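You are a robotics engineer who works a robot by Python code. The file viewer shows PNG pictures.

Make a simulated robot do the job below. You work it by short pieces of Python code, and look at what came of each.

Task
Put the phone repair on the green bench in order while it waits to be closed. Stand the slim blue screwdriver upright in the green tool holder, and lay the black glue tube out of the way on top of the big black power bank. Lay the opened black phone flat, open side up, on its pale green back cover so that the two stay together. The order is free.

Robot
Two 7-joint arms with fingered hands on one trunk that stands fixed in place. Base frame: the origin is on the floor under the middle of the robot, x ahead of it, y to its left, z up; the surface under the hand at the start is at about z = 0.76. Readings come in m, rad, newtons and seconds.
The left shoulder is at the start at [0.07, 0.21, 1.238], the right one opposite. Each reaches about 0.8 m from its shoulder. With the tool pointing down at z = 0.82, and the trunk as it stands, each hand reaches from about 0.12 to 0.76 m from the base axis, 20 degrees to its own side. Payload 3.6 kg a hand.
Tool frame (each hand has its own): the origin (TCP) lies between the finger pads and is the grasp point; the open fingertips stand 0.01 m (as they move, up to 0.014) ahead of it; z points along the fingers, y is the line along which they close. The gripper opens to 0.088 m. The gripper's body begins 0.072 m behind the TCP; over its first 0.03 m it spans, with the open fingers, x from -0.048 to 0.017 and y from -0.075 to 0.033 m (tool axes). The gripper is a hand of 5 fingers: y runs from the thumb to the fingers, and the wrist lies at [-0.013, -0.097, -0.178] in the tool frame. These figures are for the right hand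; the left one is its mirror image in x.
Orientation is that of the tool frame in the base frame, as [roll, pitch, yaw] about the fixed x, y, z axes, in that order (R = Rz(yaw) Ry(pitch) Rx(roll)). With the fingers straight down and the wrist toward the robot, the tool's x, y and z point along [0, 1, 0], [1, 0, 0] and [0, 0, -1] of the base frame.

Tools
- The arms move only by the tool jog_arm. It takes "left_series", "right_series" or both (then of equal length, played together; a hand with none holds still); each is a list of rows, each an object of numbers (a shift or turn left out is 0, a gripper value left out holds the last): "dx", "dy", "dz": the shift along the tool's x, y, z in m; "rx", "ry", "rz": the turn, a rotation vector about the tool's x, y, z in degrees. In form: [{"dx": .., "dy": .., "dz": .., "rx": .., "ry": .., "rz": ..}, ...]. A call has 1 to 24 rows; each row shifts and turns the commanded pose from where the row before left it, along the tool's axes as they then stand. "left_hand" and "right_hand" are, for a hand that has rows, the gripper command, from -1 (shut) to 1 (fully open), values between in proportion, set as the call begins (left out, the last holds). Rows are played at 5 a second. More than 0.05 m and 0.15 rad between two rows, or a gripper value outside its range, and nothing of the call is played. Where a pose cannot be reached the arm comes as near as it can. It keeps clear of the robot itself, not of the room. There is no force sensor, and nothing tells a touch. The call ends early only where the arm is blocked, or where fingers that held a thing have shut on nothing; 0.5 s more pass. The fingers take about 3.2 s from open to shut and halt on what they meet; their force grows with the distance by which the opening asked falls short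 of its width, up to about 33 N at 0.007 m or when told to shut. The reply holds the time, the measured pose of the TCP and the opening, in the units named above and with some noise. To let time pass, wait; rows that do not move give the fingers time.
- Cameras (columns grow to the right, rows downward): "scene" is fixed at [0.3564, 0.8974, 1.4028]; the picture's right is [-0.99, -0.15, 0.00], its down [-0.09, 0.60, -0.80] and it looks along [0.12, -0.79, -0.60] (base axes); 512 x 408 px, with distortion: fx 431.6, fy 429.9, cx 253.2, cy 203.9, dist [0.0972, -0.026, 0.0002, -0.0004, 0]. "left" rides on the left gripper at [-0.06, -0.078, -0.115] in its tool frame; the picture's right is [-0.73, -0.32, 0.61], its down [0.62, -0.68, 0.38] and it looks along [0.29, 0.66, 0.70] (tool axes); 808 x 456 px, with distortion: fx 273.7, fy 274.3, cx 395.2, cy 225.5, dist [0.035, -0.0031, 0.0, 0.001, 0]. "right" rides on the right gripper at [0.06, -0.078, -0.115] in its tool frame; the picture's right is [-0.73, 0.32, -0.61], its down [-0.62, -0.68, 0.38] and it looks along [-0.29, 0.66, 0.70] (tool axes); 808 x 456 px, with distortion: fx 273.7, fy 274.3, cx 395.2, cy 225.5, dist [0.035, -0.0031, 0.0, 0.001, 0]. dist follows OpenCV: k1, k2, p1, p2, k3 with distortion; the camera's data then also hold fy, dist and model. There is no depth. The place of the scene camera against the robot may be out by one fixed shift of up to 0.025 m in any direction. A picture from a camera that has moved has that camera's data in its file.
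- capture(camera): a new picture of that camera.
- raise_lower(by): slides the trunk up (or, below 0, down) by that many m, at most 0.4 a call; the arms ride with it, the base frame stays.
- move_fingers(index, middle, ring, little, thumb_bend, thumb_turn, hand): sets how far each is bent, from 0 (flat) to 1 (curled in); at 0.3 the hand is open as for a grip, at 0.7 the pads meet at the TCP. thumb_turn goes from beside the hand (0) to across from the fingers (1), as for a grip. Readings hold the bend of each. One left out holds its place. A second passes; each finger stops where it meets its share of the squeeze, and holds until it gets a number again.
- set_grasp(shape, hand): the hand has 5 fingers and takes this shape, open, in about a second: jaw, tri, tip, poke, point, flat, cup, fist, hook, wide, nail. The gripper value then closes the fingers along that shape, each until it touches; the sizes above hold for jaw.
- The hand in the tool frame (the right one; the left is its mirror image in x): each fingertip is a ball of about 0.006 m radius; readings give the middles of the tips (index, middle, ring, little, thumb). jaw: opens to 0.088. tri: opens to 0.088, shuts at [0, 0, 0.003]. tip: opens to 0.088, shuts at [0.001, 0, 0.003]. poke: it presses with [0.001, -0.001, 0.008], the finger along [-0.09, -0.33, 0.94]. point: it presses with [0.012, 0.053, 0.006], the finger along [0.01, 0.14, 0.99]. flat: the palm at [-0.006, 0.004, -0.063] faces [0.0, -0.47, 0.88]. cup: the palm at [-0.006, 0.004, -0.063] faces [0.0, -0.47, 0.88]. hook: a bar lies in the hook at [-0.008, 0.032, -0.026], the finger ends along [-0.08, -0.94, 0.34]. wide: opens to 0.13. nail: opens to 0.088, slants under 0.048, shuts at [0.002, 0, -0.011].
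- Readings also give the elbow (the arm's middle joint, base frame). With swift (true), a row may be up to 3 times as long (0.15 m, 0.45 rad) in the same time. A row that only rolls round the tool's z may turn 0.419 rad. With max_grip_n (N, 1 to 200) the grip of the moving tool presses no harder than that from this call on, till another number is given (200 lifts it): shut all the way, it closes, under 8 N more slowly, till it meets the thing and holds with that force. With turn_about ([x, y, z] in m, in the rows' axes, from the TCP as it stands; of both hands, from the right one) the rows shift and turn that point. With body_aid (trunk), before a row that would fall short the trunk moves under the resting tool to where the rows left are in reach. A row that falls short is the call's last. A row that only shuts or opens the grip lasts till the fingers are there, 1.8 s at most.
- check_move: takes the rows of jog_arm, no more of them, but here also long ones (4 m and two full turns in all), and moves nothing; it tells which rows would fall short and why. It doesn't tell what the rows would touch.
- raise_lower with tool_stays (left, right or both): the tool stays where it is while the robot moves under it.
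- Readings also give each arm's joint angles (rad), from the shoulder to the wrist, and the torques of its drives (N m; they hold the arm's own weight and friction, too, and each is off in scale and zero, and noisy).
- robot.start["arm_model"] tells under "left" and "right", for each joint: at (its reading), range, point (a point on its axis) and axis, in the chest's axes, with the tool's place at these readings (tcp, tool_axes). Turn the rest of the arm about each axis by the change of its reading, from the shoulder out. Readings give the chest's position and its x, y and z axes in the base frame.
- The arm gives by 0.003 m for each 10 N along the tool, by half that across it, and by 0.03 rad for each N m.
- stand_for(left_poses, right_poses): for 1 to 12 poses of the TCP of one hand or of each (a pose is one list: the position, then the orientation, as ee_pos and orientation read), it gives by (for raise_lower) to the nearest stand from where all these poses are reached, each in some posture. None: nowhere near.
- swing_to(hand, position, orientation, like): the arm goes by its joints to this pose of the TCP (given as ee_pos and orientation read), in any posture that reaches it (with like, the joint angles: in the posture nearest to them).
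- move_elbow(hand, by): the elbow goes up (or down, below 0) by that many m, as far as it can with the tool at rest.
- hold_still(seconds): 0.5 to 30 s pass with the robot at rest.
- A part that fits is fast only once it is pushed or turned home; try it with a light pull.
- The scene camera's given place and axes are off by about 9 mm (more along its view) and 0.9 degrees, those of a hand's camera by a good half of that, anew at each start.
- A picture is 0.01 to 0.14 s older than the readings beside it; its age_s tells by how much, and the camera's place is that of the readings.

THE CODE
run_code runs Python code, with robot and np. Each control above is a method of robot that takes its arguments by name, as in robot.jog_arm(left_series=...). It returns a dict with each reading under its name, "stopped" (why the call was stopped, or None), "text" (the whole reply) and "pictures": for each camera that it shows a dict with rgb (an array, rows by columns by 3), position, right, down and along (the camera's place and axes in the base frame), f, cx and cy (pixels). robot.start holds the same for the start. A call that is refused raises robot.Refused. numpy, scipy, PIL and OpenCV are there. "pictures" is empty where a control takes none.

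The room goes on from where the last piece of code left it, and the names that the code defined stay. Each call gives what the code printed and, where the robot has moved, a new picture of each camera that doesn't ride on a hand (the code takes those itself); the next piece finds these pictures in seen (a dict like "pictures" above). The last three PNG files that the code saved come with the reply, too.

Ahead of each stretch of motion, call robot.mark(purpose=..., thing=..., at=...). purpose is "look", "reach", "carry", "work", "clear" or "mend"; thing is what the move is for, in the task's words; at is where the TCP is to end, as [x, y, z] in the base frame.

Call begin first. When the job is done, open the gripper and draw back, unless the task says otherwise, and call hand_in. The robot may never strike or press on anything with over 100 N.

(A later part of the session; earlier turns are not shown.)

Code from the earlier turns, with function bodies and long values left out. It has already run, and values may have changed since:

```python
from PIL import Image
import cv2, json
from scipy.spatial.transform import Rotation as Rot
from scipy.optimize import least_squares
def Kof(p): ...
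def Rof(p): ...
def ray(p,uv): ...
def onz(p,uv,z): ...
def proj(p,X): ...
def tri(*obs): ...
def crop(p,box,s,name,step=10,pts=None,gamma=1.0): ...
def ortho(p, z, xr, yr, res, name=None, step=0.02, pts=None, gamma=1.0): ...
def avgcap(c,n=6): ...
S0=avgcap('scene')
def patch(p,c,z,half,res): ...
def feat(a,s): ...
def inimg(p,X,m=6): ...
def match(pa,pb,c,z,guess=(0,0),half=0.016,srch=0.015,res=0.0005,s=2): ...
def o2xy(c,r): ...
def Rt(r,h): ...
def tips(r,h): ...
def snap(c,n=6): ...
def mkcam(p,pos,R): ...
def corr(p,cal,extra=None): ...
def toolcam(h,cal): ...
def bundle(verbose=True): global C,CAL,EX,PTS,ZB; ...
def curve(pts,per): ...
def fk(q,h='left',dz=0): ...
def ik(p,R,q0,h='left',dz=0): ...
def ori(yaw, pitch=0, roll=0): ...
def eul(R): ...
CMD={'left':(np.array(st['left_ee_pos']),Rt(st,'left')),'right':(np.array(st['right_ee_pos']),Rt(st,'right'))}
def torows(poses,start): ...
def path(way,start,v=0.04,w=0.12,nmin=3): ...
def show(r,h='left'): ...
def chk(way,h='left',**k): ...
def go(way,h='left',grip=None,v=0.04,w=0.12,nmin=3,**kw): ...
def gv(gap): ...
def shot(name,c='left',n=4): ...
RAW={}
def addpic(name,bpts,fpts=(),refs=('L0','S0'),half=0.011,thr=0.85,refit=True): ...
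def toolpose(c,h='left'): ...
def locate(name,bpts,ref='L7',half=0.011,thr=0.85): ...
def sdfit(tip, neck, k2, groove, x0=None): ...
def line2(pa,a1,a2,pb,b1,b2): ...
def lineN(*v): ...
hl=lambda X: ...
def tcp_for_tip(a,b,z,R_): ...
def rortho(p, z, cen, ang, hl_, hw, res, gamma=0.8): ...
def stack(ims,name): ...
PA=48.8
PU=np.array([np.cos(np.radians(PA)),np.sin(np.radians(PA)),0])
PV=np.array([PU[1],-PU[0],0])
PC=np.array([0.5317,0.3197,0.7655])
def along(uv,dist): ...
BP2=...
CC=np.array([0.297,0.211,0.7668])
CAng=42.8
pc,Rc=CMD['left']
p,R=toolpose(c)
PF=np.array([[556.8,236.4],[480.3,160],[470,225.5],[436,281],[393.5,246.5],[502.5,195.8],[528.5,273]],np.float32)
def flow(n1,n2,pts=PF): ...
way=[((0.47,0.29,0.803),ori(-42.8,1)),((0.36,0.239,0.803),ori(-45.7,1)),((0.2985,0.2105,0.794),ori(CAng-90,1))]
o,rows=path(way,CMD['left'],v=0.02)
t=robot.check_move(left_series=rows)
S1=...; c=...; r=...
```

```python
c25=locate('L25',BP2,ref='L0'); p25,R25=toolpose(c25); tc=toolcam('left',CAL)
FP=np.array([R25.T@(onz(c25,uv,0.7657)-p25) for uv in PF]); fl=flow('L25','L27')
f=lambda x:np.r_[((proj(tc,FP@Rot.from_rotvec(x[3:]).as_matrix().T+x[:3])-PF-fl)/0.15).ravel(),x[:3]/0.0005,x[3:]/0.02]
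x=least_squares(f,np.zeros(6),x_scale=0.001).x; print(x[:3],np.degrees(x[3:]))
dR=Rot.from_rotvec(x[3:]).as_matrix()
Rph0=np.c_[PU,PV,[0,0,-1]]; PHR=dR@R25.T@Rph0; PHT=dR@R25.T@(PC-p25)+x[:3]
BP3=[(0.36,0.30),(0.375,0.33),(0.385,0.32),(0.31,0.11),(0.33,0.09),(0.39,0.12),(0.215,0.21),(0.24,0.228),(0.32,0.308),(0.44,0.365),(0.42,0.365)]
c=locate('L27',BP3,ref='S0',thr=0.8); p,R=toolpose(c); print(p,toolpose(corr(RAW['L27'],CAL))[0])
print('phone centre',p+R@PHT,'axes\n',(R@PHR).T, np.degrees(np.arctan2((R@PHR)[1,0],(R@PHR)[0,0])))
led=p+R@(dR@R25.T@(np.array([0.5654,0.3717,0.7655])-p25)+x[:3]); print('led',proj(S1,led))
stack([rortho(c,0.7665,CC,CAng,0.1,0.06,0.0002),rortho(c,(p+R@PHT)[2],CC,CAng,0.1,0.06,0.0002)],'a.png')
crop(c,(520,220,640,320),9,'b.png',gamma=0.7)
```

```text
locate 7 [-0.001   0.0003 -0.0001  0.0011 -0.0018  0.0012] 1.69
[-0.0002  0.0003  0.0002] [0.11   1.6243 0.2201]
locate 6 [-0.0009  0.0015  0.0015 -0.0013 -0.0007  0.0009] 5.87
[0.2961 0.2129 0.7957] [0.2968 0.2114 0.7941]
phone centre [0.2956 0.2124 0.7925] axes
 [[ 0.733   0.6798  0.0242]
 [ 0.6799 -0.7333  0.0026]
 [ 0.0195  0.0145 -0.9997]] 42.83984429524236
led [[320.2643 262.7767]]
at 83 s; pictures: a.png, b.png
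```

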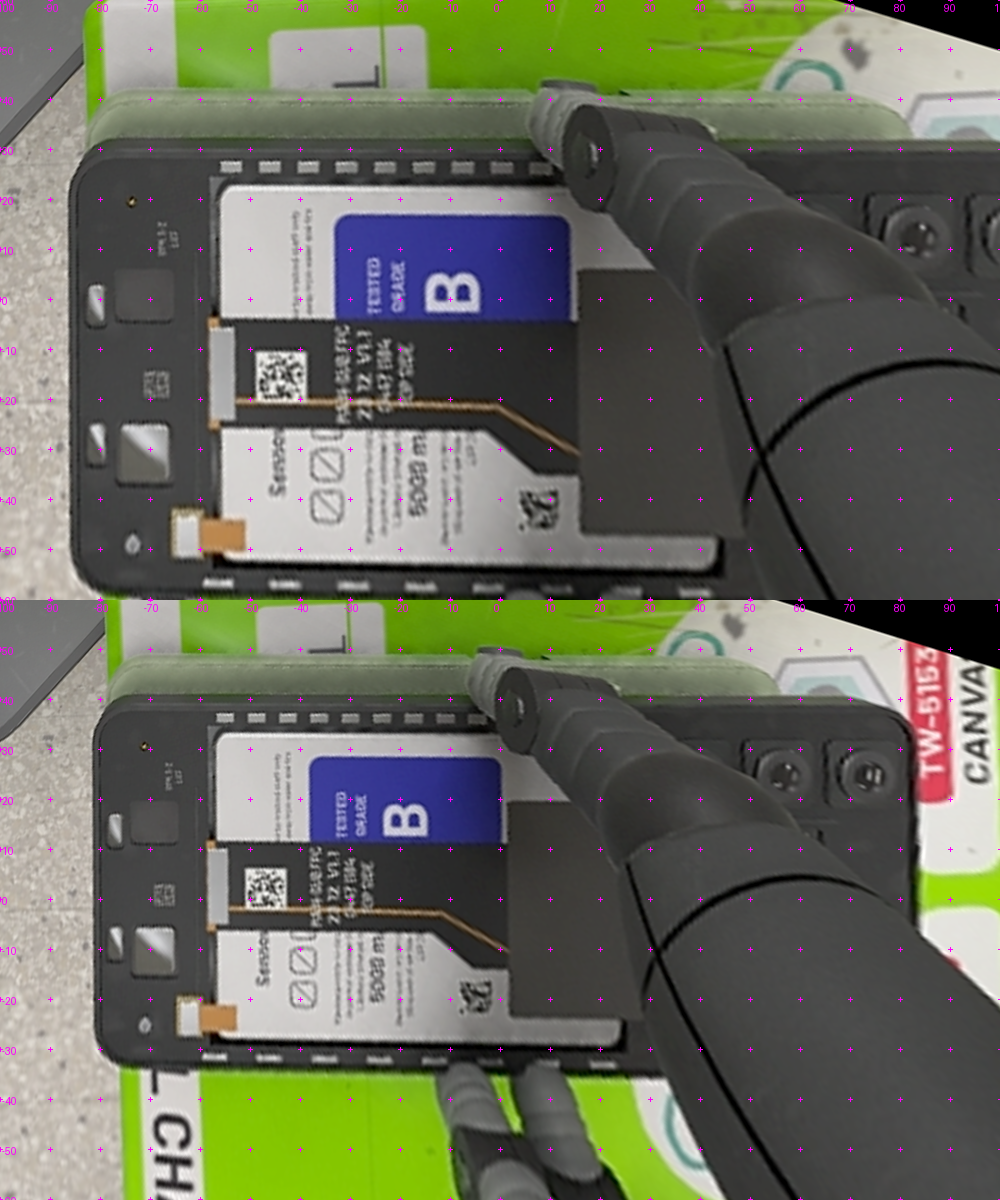

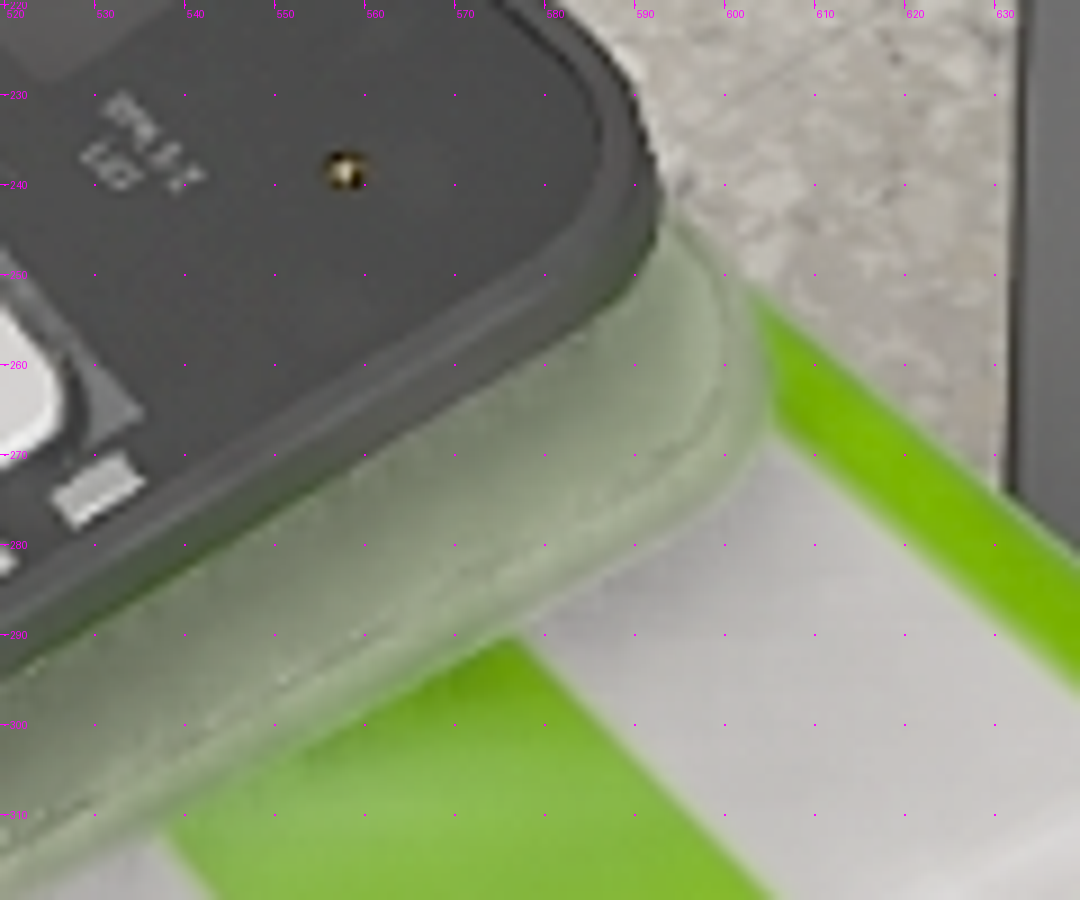

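```python
pc,Rc=CMD['left']
way=[(pc+Rc@[0.0003,0.001,0]+[0,0,-0.0205],ori(CAng-90,0.9,-1.4))]
o,rows=path(way,CMD['left'],v=0.006); t=robot.check_move(left_series=rows); print(len(rows),t['text'])
if t['text'].startswith('every'):
    r=go(way,v=0.006)
    c=shot('L28',n=2); crop(c,(290,120,640,440),4,'b.png',gamma=0.7,step=20)
    S1=shot('S22','scene',3); crop(S1,(275,200,405,310),9,'a.png',gamma=0.7,pts=proj(S1,[[led[0]+0.001,led[1]-0.0005,0.7729]]))
    print(flow('L25','L28').T,toolpose(c)[0])
```

```text
5 every row is in reach
left fingertips at the last pose, as now bent (base frame): [[0.319, 0.175, 0.771], [0.33, 0.185, 0.772], [0.31, 0.229, 0.829], [0.318, 0.236, 0.834], [0.27, 0.24, 0.771]]
t 84.0 stopped None pos [0.2981, 0.2088, 0.7769] err [-0.0013 -0.0012  0.0034] roterr [ 0.002 -0.005  0.003] gap 0.069 chest [0.0025, 0.0009, 1.2384]
 bend [0.39, 0.39, 1.0, 1.0, 0.4, 0.99] tips [[-0.0072, 0.0398, 0.0043], [0.007, 0.0398, 0.0038], [0.0216, -0.0052, -0.055], [0.0303, -0.0032, -0.0595], [-0.0001, -0.0409, 0.0033]]
 q [1.293, 1.126, -2.466, 2.129, 2.7, 0.438, -1.571] tq [6.37, 1.75, 2.3, 2.73, -0.25, -0.05, 0.04] elbow [0.2066, 0.4798, 1.1773]
[[ 0.65  1.55  0.85 -0.05 -0.05  1.15  0.35]
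 [ 1.75  1.55  0.55 -0.25 -0.65  1.25  0.85]] [0.2964 0.2098 0.7758]
at 84 s; pictures: scene, b.png, a.png
```

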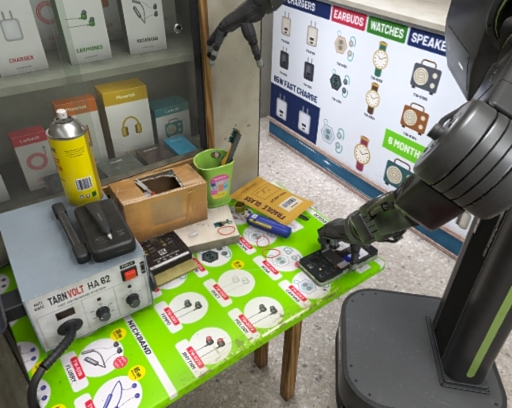

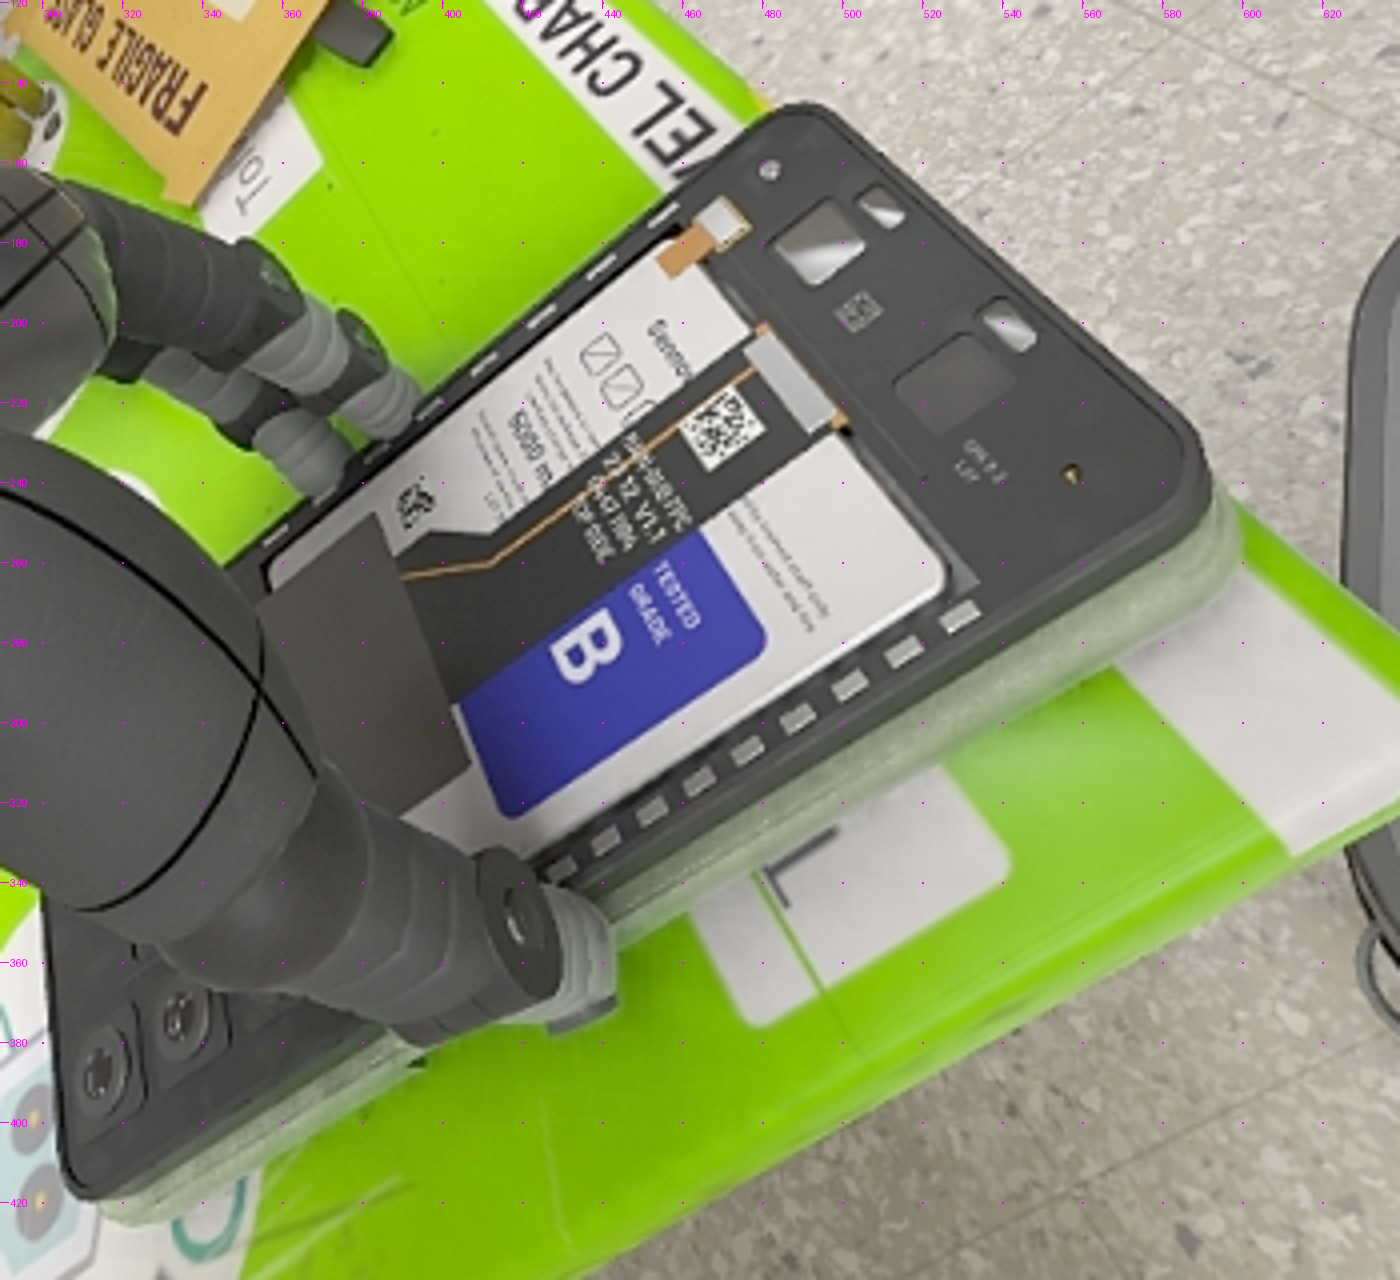

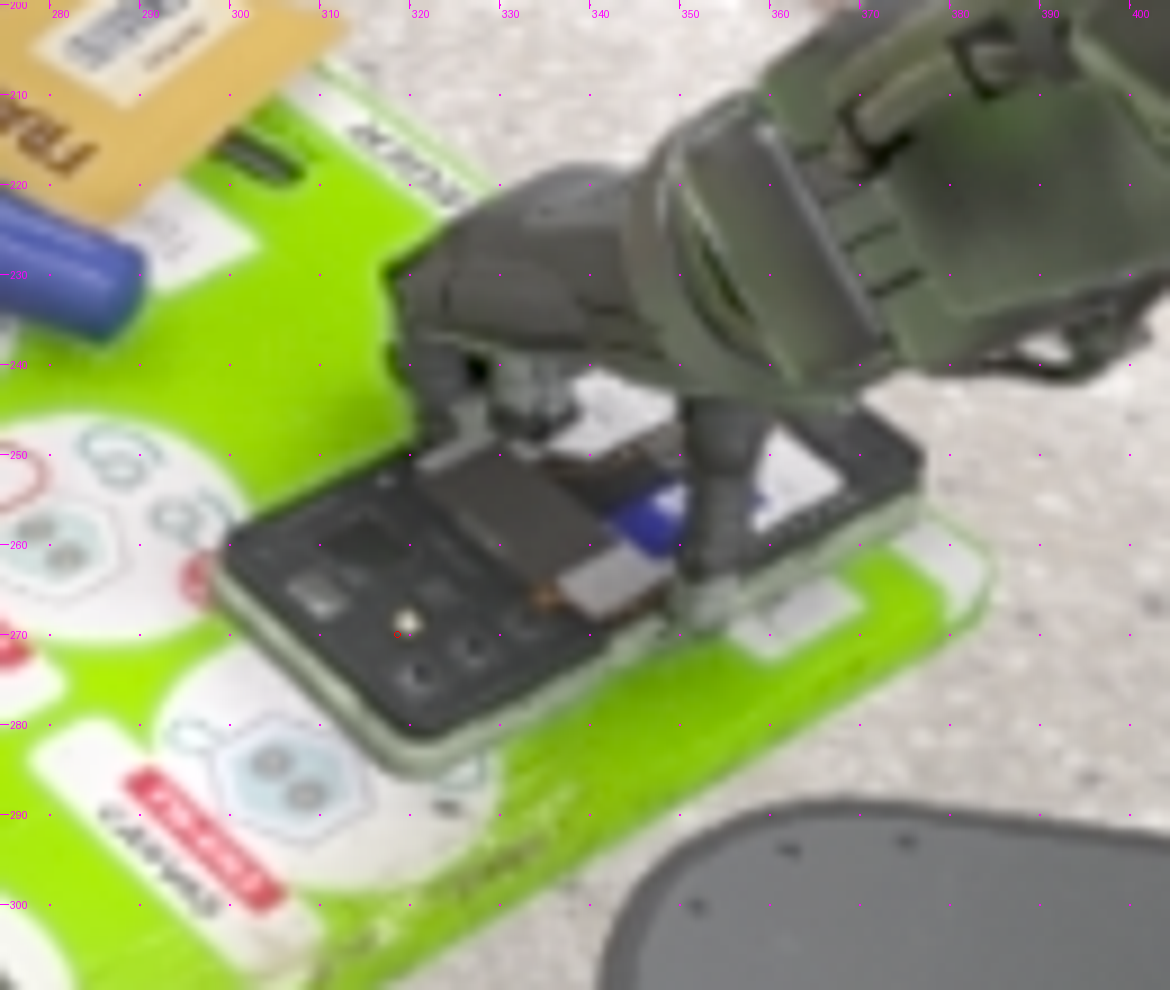

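```python
C['L27']=locate('L27',BP3,ref='S0',thr=0.8)
c=locate('L28',BP3+[(0.29,0.135),(0.30,0.12),(0.225,0.225),(0.25,0.24),(0.21,0.22),(0.35,0.07)],ref='L27',thr=0.85); p,R=toolpose(c); print(p,p+R@PHT,(R@PHR).T)
stack([rortho(c,0.7668,CC,CAng,0.1,0.06,0.0002),rortho(c,(p+R@PHT)[2],CC,CAng,0.1,0.06,0.0002)],'a.png')
```

```text
locate 6 [-0.0009  0.0015  0.0015 -0.0013 -0.0007  0.0009] 5.87
locate 9 [-0.0002  0.0003  0.0011  0.0009  0.0008  0.0026] 2.51
[0.2961 0.2105 0.7768] [0.2955 0.2099 0.7736] [[ 0.7336  0.6796  0.0059]
 [ 0.6796 -0.7336 -0.0019]
 [ 0.0031  0.0054 -1.    ]]
at 84 s; pictures: a.png
```

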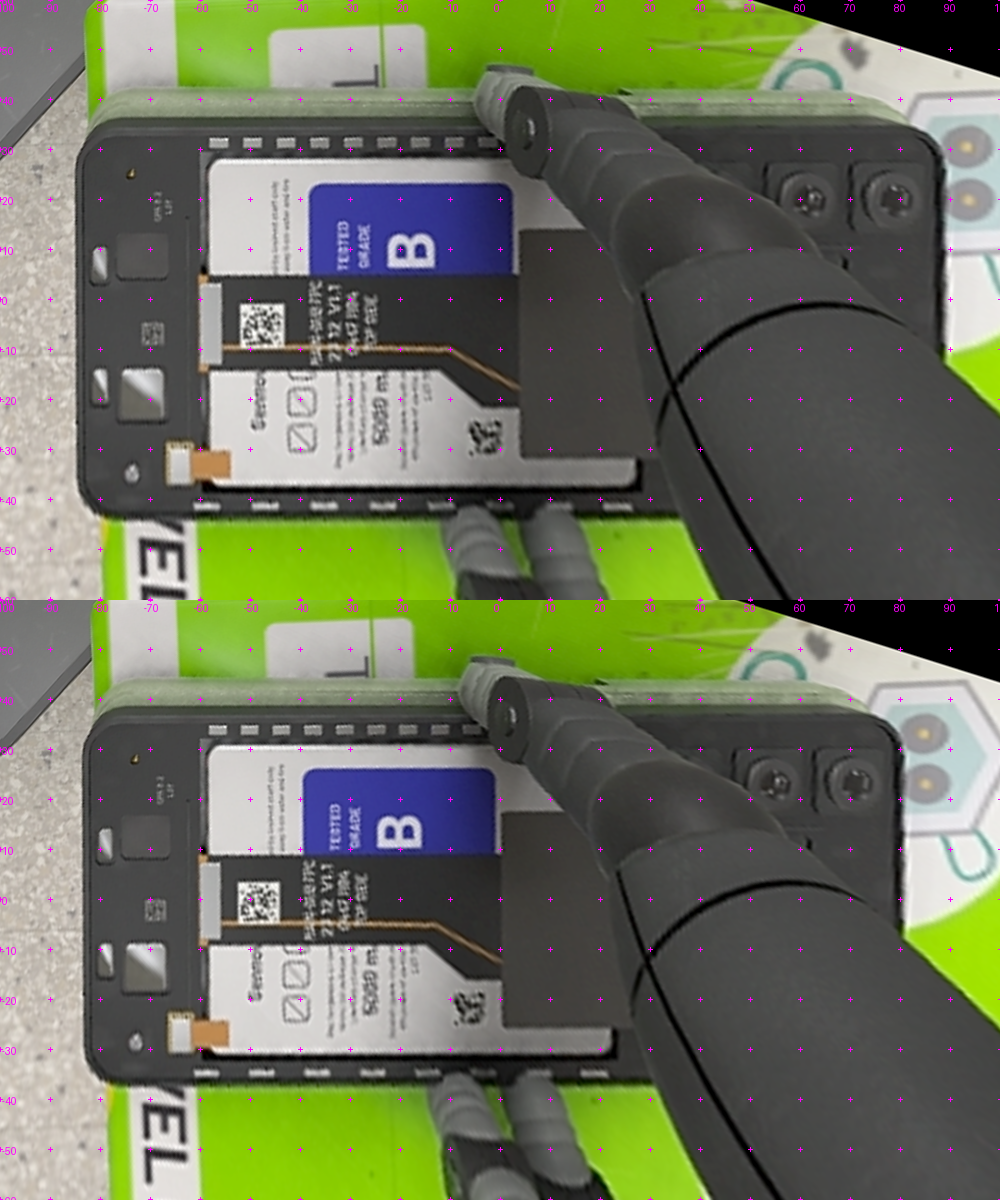

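```python
pc,Rc=CMD['left']
way=[(pc+[0,0,0.025],Rc),((0.305,0.235,0.86),ori(-42,1,0)),((0.32,0.29,0.92),ori(-32,1,0))]
o,rows=path(way,CMD['left'],v=0.022,w=0.08); t=robot.check_move(left_series=rows); print(len(rows),t['text'])
robot.mark(purpose='clear',thing='opened black phone',at=[0.32,0.29,0.92])
r=robot.jog_arm(left_series=[{'dz':0}],left_hand=1); show(r)
c=shot('L29',n=1); crop(c,(290,120,640,440),4,'b.png',gamma=0.7,step=20)
print(flow('L25','L29').T)
```

```text
10 left hand would fall short: row 3, 4, 5, 6, 7, 8, 9 (row 3: joint 3, 5 at its end (1 is at the shoulder); short by 0.006 m and 0.0 rad; another posture of the arm reaches the last pose; with body_aid the robot looks for a place from which the rows are in reach)
left fingertips at the last pose, as now bent (base frame): [[0.348, 0.262, 0.918], [0.356, 0.274, 0.919], [0.324, 0.311, 0.976], [0.33, 0.319, 0.981], [0.283, 0.311, 0.917]]
t 85.9 stopped None pos [0.298, 0.2104, 0.7764] err [-0.0014  0.0004  0.0029] roterr [ 0.002 -0.005  0.003] gap 0.0872 chest [0.0026, 0.001, 1.2383]
 bend [0.3, 0.3, 0.95, 0.98, 0.3, 0.97] tips [[-0.0081, 0.0487, 0.0029], [0.0065, 0.0501, 0.0031], [0.0201, -0.0056, -0.0475], [0.0316, -0.0069, -0.054], [-0.0005, -0.0508, 0.0012]]
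 q [1.288, 1.126, -2.464, 2.126, 2.697, 0.436, -1.567] tq [7.05, 2.46, 2.05, 3.22, -0.26, -0.1, -0.02] elbow [0.207, 0.4795, 1.1739]
[[ 0.75  1.25  0.45 -0.45 -0.75  0.85  0.35]
 [-0.25 -0.15 -1.05 -1.55 -1.85 -0.35 -0.85]]
at 86 s; pictures: scene, b.png
```

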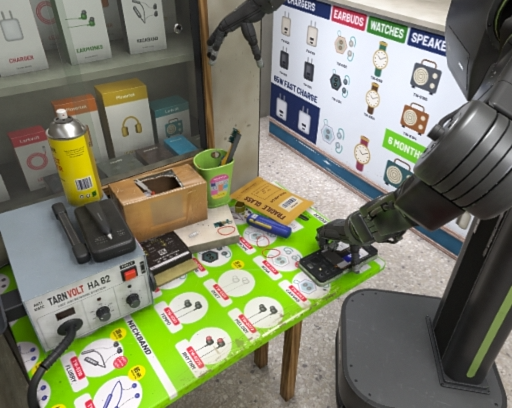

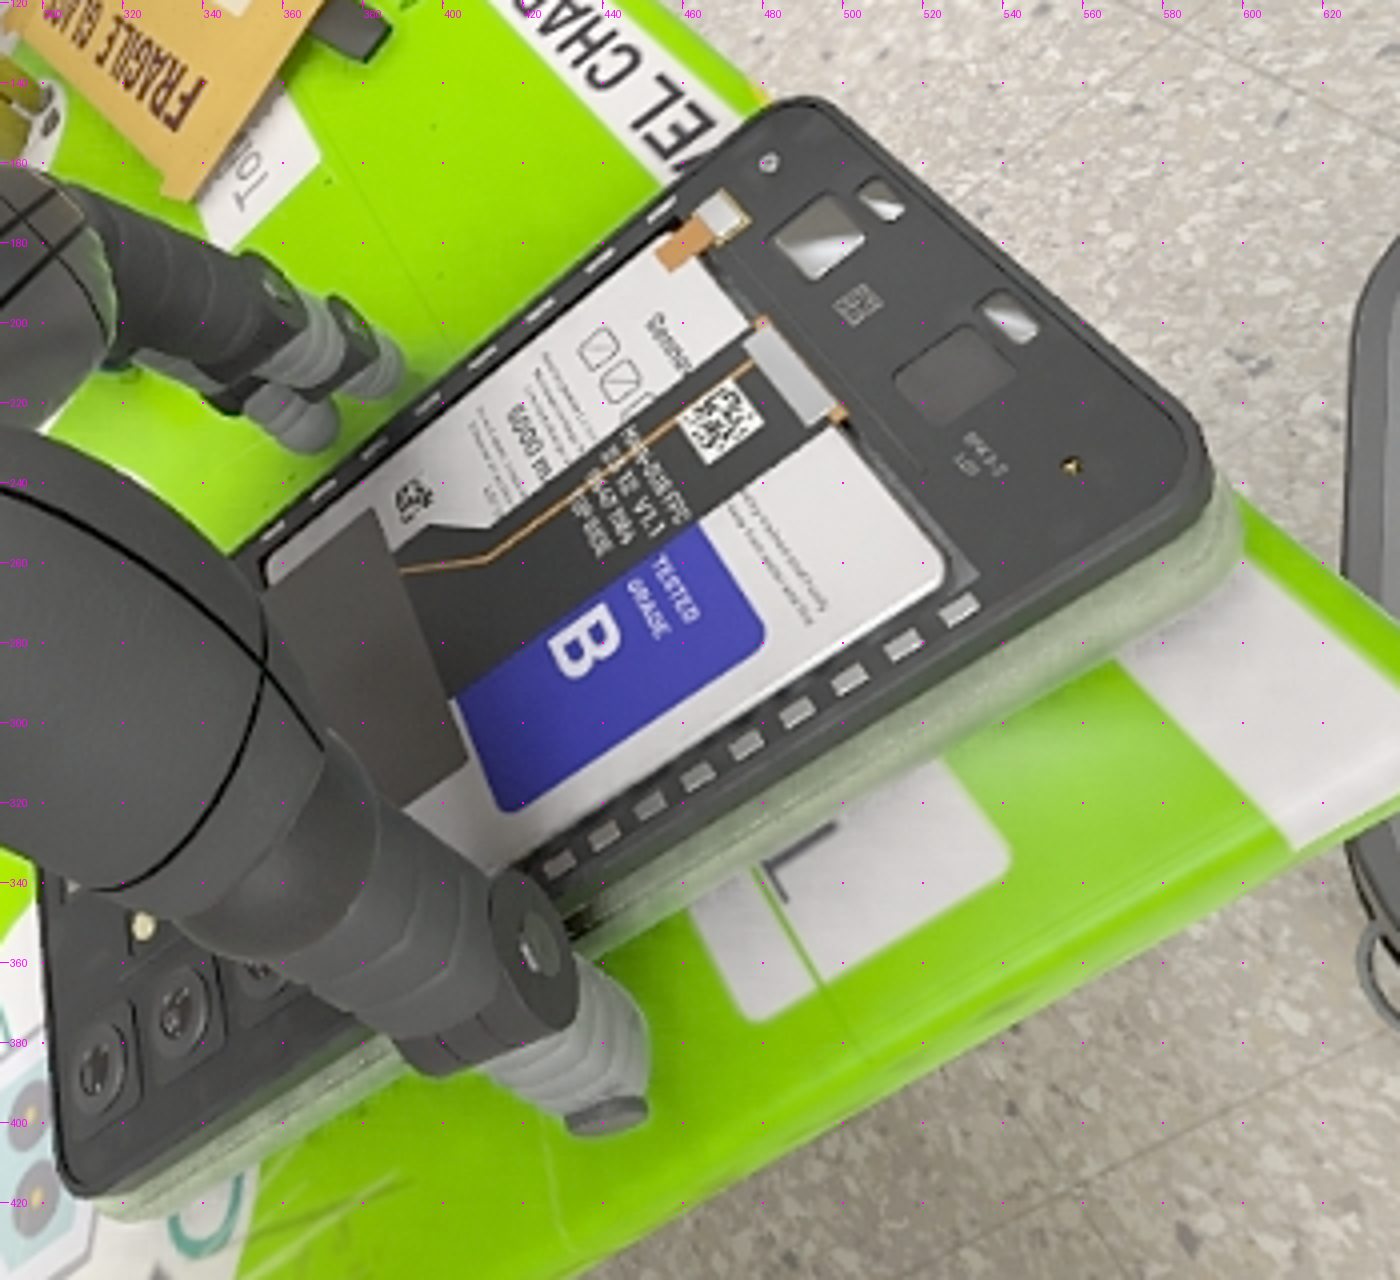

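```python
cands=[[(pc+[0,0,0.022],Rc),((0.33,0.225,0.84),ori(-52,5,4)),((0.38,0.26,0.92),ori(-58,12,10))],
[(pc+[0,0,0.022],Rc),((0.33,0.225,0.84),ori(-48,8,0)),((0.38,0.26,0.92),ori(-48,22,0))],
[(pc+[0,0,0.022],Rc),((0.35,0.235,0.83),ori(-47,1,0)),((0.43,0.28,0.91),ori(-47,1,0))],
[(pc+[0,0,0.022],Rc),((0.35,0.235,0.83),ori(-50,5,-4)),((0.43,0.28,0.91),ori(-55,15,-10))]]
ok=None
for w_ in cands:
    o,rows=path(w_,CMD['left'],v=0.022,w=0.08); t=robot.check_move(left_series=rows); print(len(rows),t['text'][:150])
    if t['text'].startswith('every'): ok=w_; break
if ok:
    print(np.array([a for a,b in o]))
    robot.mark(purpose='clear',thing='opened black phone',at=list(ok[-1][0]))
    r=go(ok,v=0.022,w=0.08)
    S1=shot('S23','scene',6); Image.fromarray(S1['rgb']).resize((1536,1224),Image.LANCZOS).save('s.png')
    df=np.abs(S1['rgb'].astype(float)*S0['rgb'][300:,:250].mean()/S1['rgb'][300:,:250].mean()-S0['rgb']); Image.fromarray(np.clip(df*3,0,255).astype(np.uint8)).resize((1280,1020)).save('d.png')
    cr=shot('R6','right',8); crop(cr,(225,220,325,330),8,'c.png',gamma=0.55)
```

```text
10 left hand would fall short: row 5, 6, 7, 8, 9 (row 5: joint 3, 5 at its end (1 is at the shoulder); short by 0.026 m and 0.052 rad; another posture of
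10 every row is in reach
left fingertips at the last pose, as now bent (base frame): [[0.403, 0.22, 0.937], [0.415, 0.229, 0.937], [0.378, 0.291, 0.963],
[[0.2994 0.21   0.7816]
 [0.2994 0.21   0.7966]
 [0.3086 0.2142 0.8156]
 [0.3249 0.2222 0.8333]
 [0.3376 0.2295 0.8516]
 [0.3494 0.237  0.87  ]
 [0.361  0.245  0.8884]
 [0.3706 0.2523 0.9042]
 [0.3769 0.2574 0.9147]
 [0.38   0.26   0.92  ]]
t 88.6 stopped None pos [0.3778, 0.2606, 0.9208] err [-0.0022  0.0006  0.0008] roterr [ 0.004 -0.001 -0.005] gap 0.0872 chest [0.0023, 0.0013, 1.2383]
 bend [0.3, 0.3, 0.95, 0.96, 0.3, 0.97] tips [[-0.0081, 0.0487, 0.0029], [0.0065, 0.0501, 0.0031], [0.0202, -0.0066, -0.0463], [0.0312, -0.0071, -0.0519], [-0.0005, -0.0508, 0.0012]]
 q [1.691, 1.606, -2.402, 2.169, 2.833, -0.122, -1.796] tq [4.6, -0.54, 4.18, 2.65, 0.03, -0.12, 0.03] elbow [0.0804, 0.5163, 1.2182]
at 89 s; pictures: scene, s.png, d.png, c.png
```

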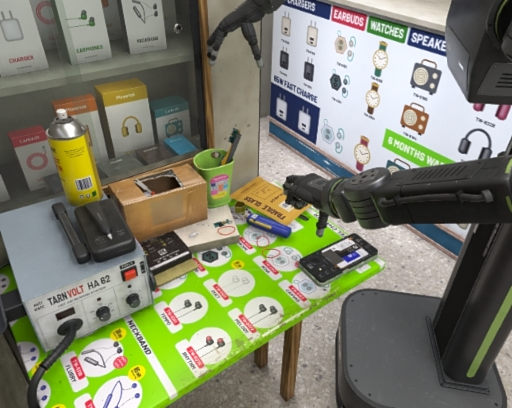

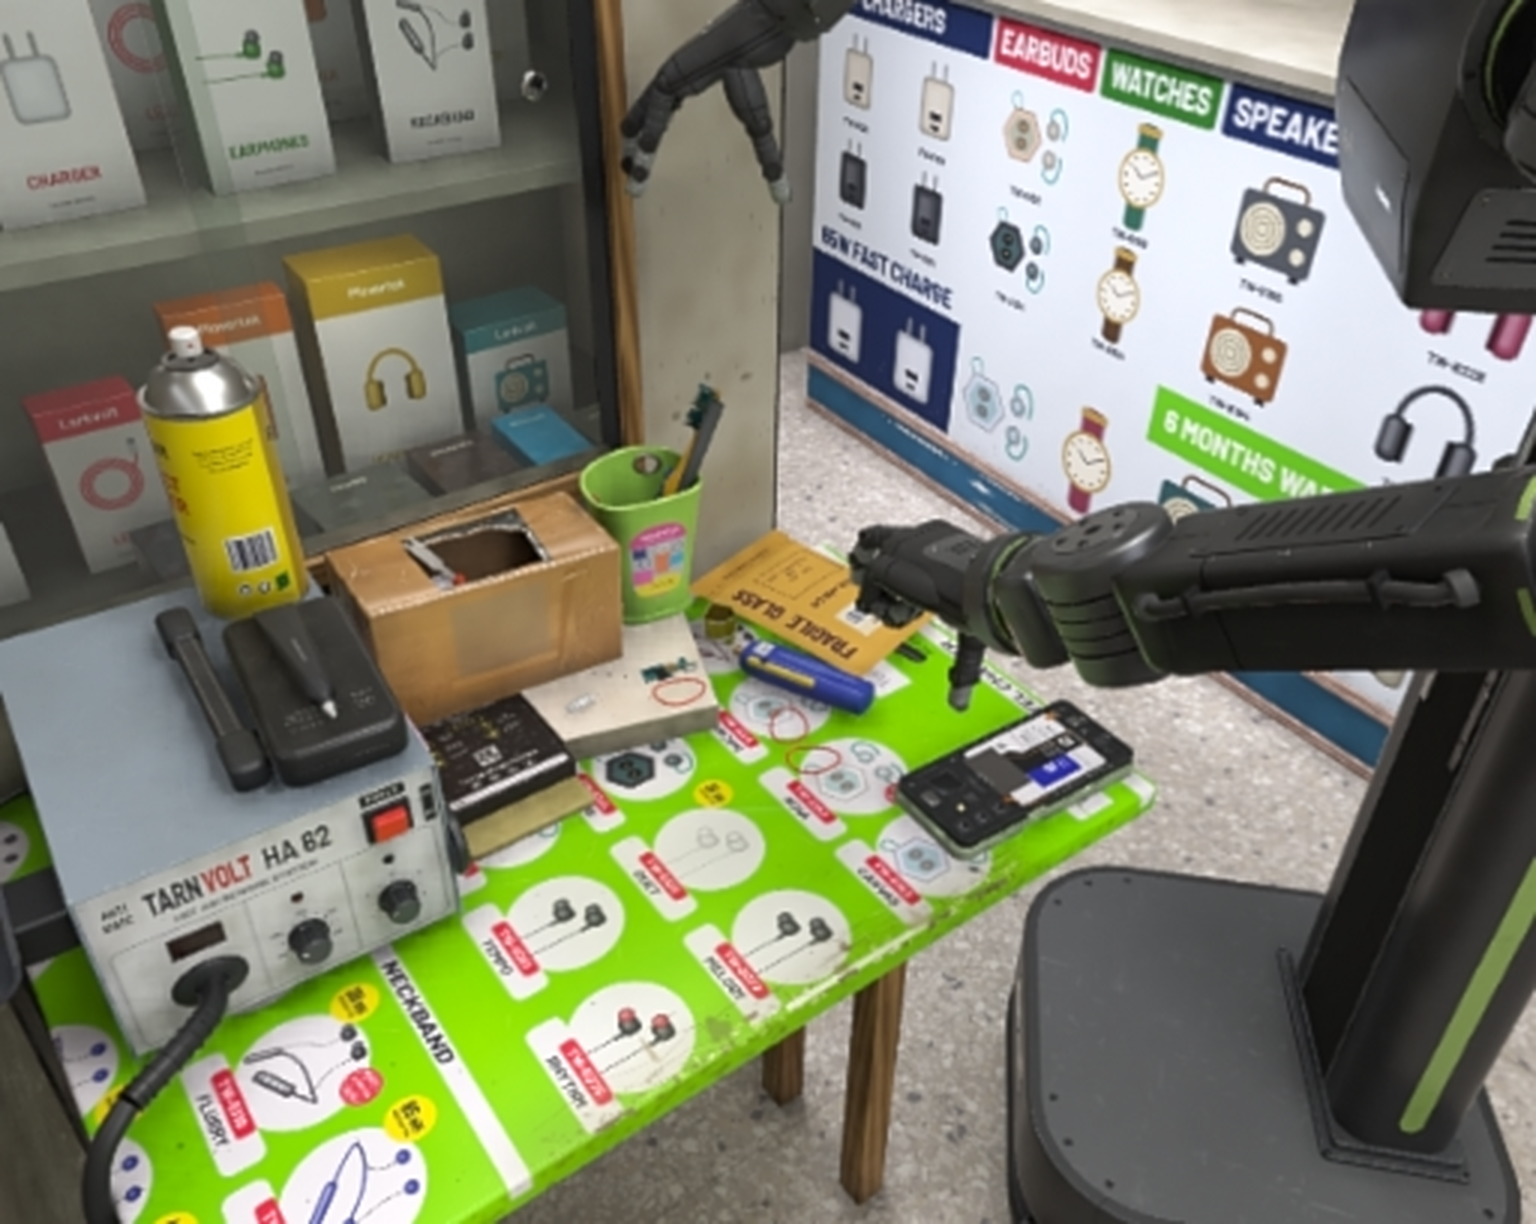

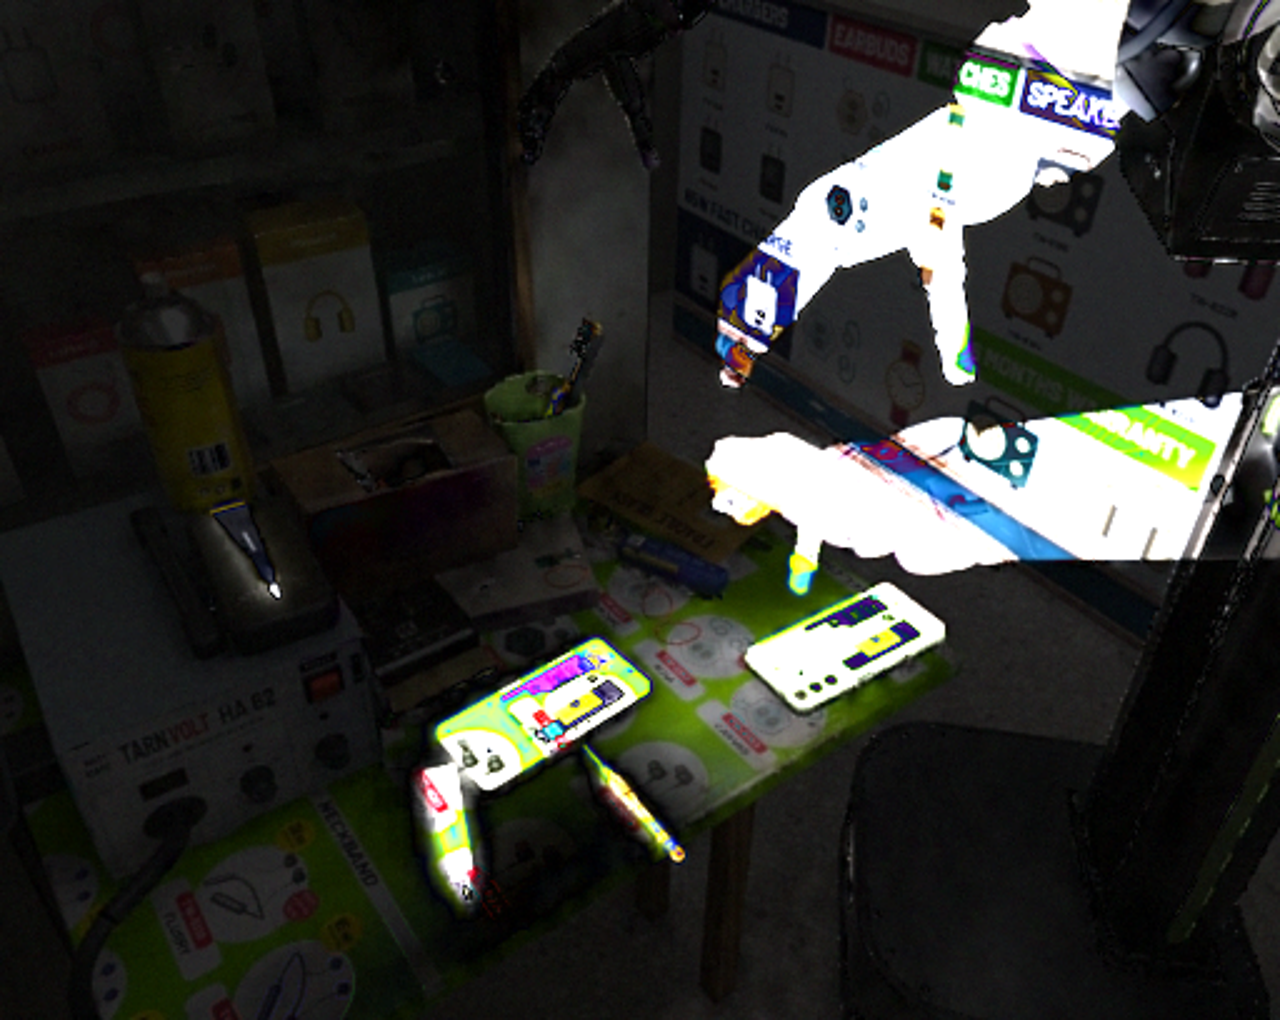

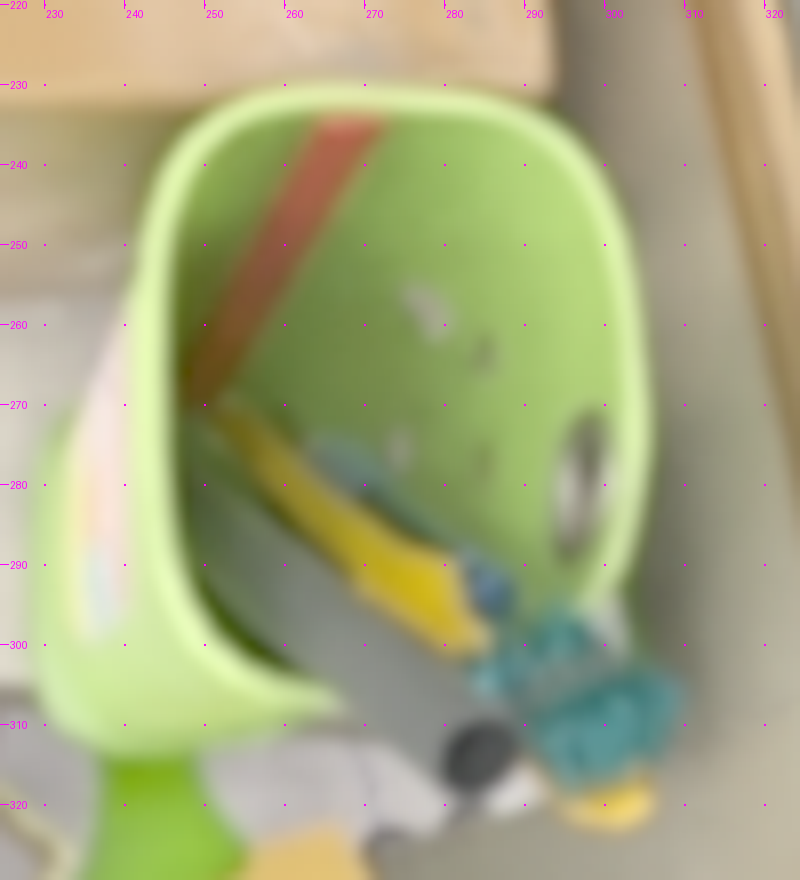

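Request:
hand_in()

```text
Handed in.
```

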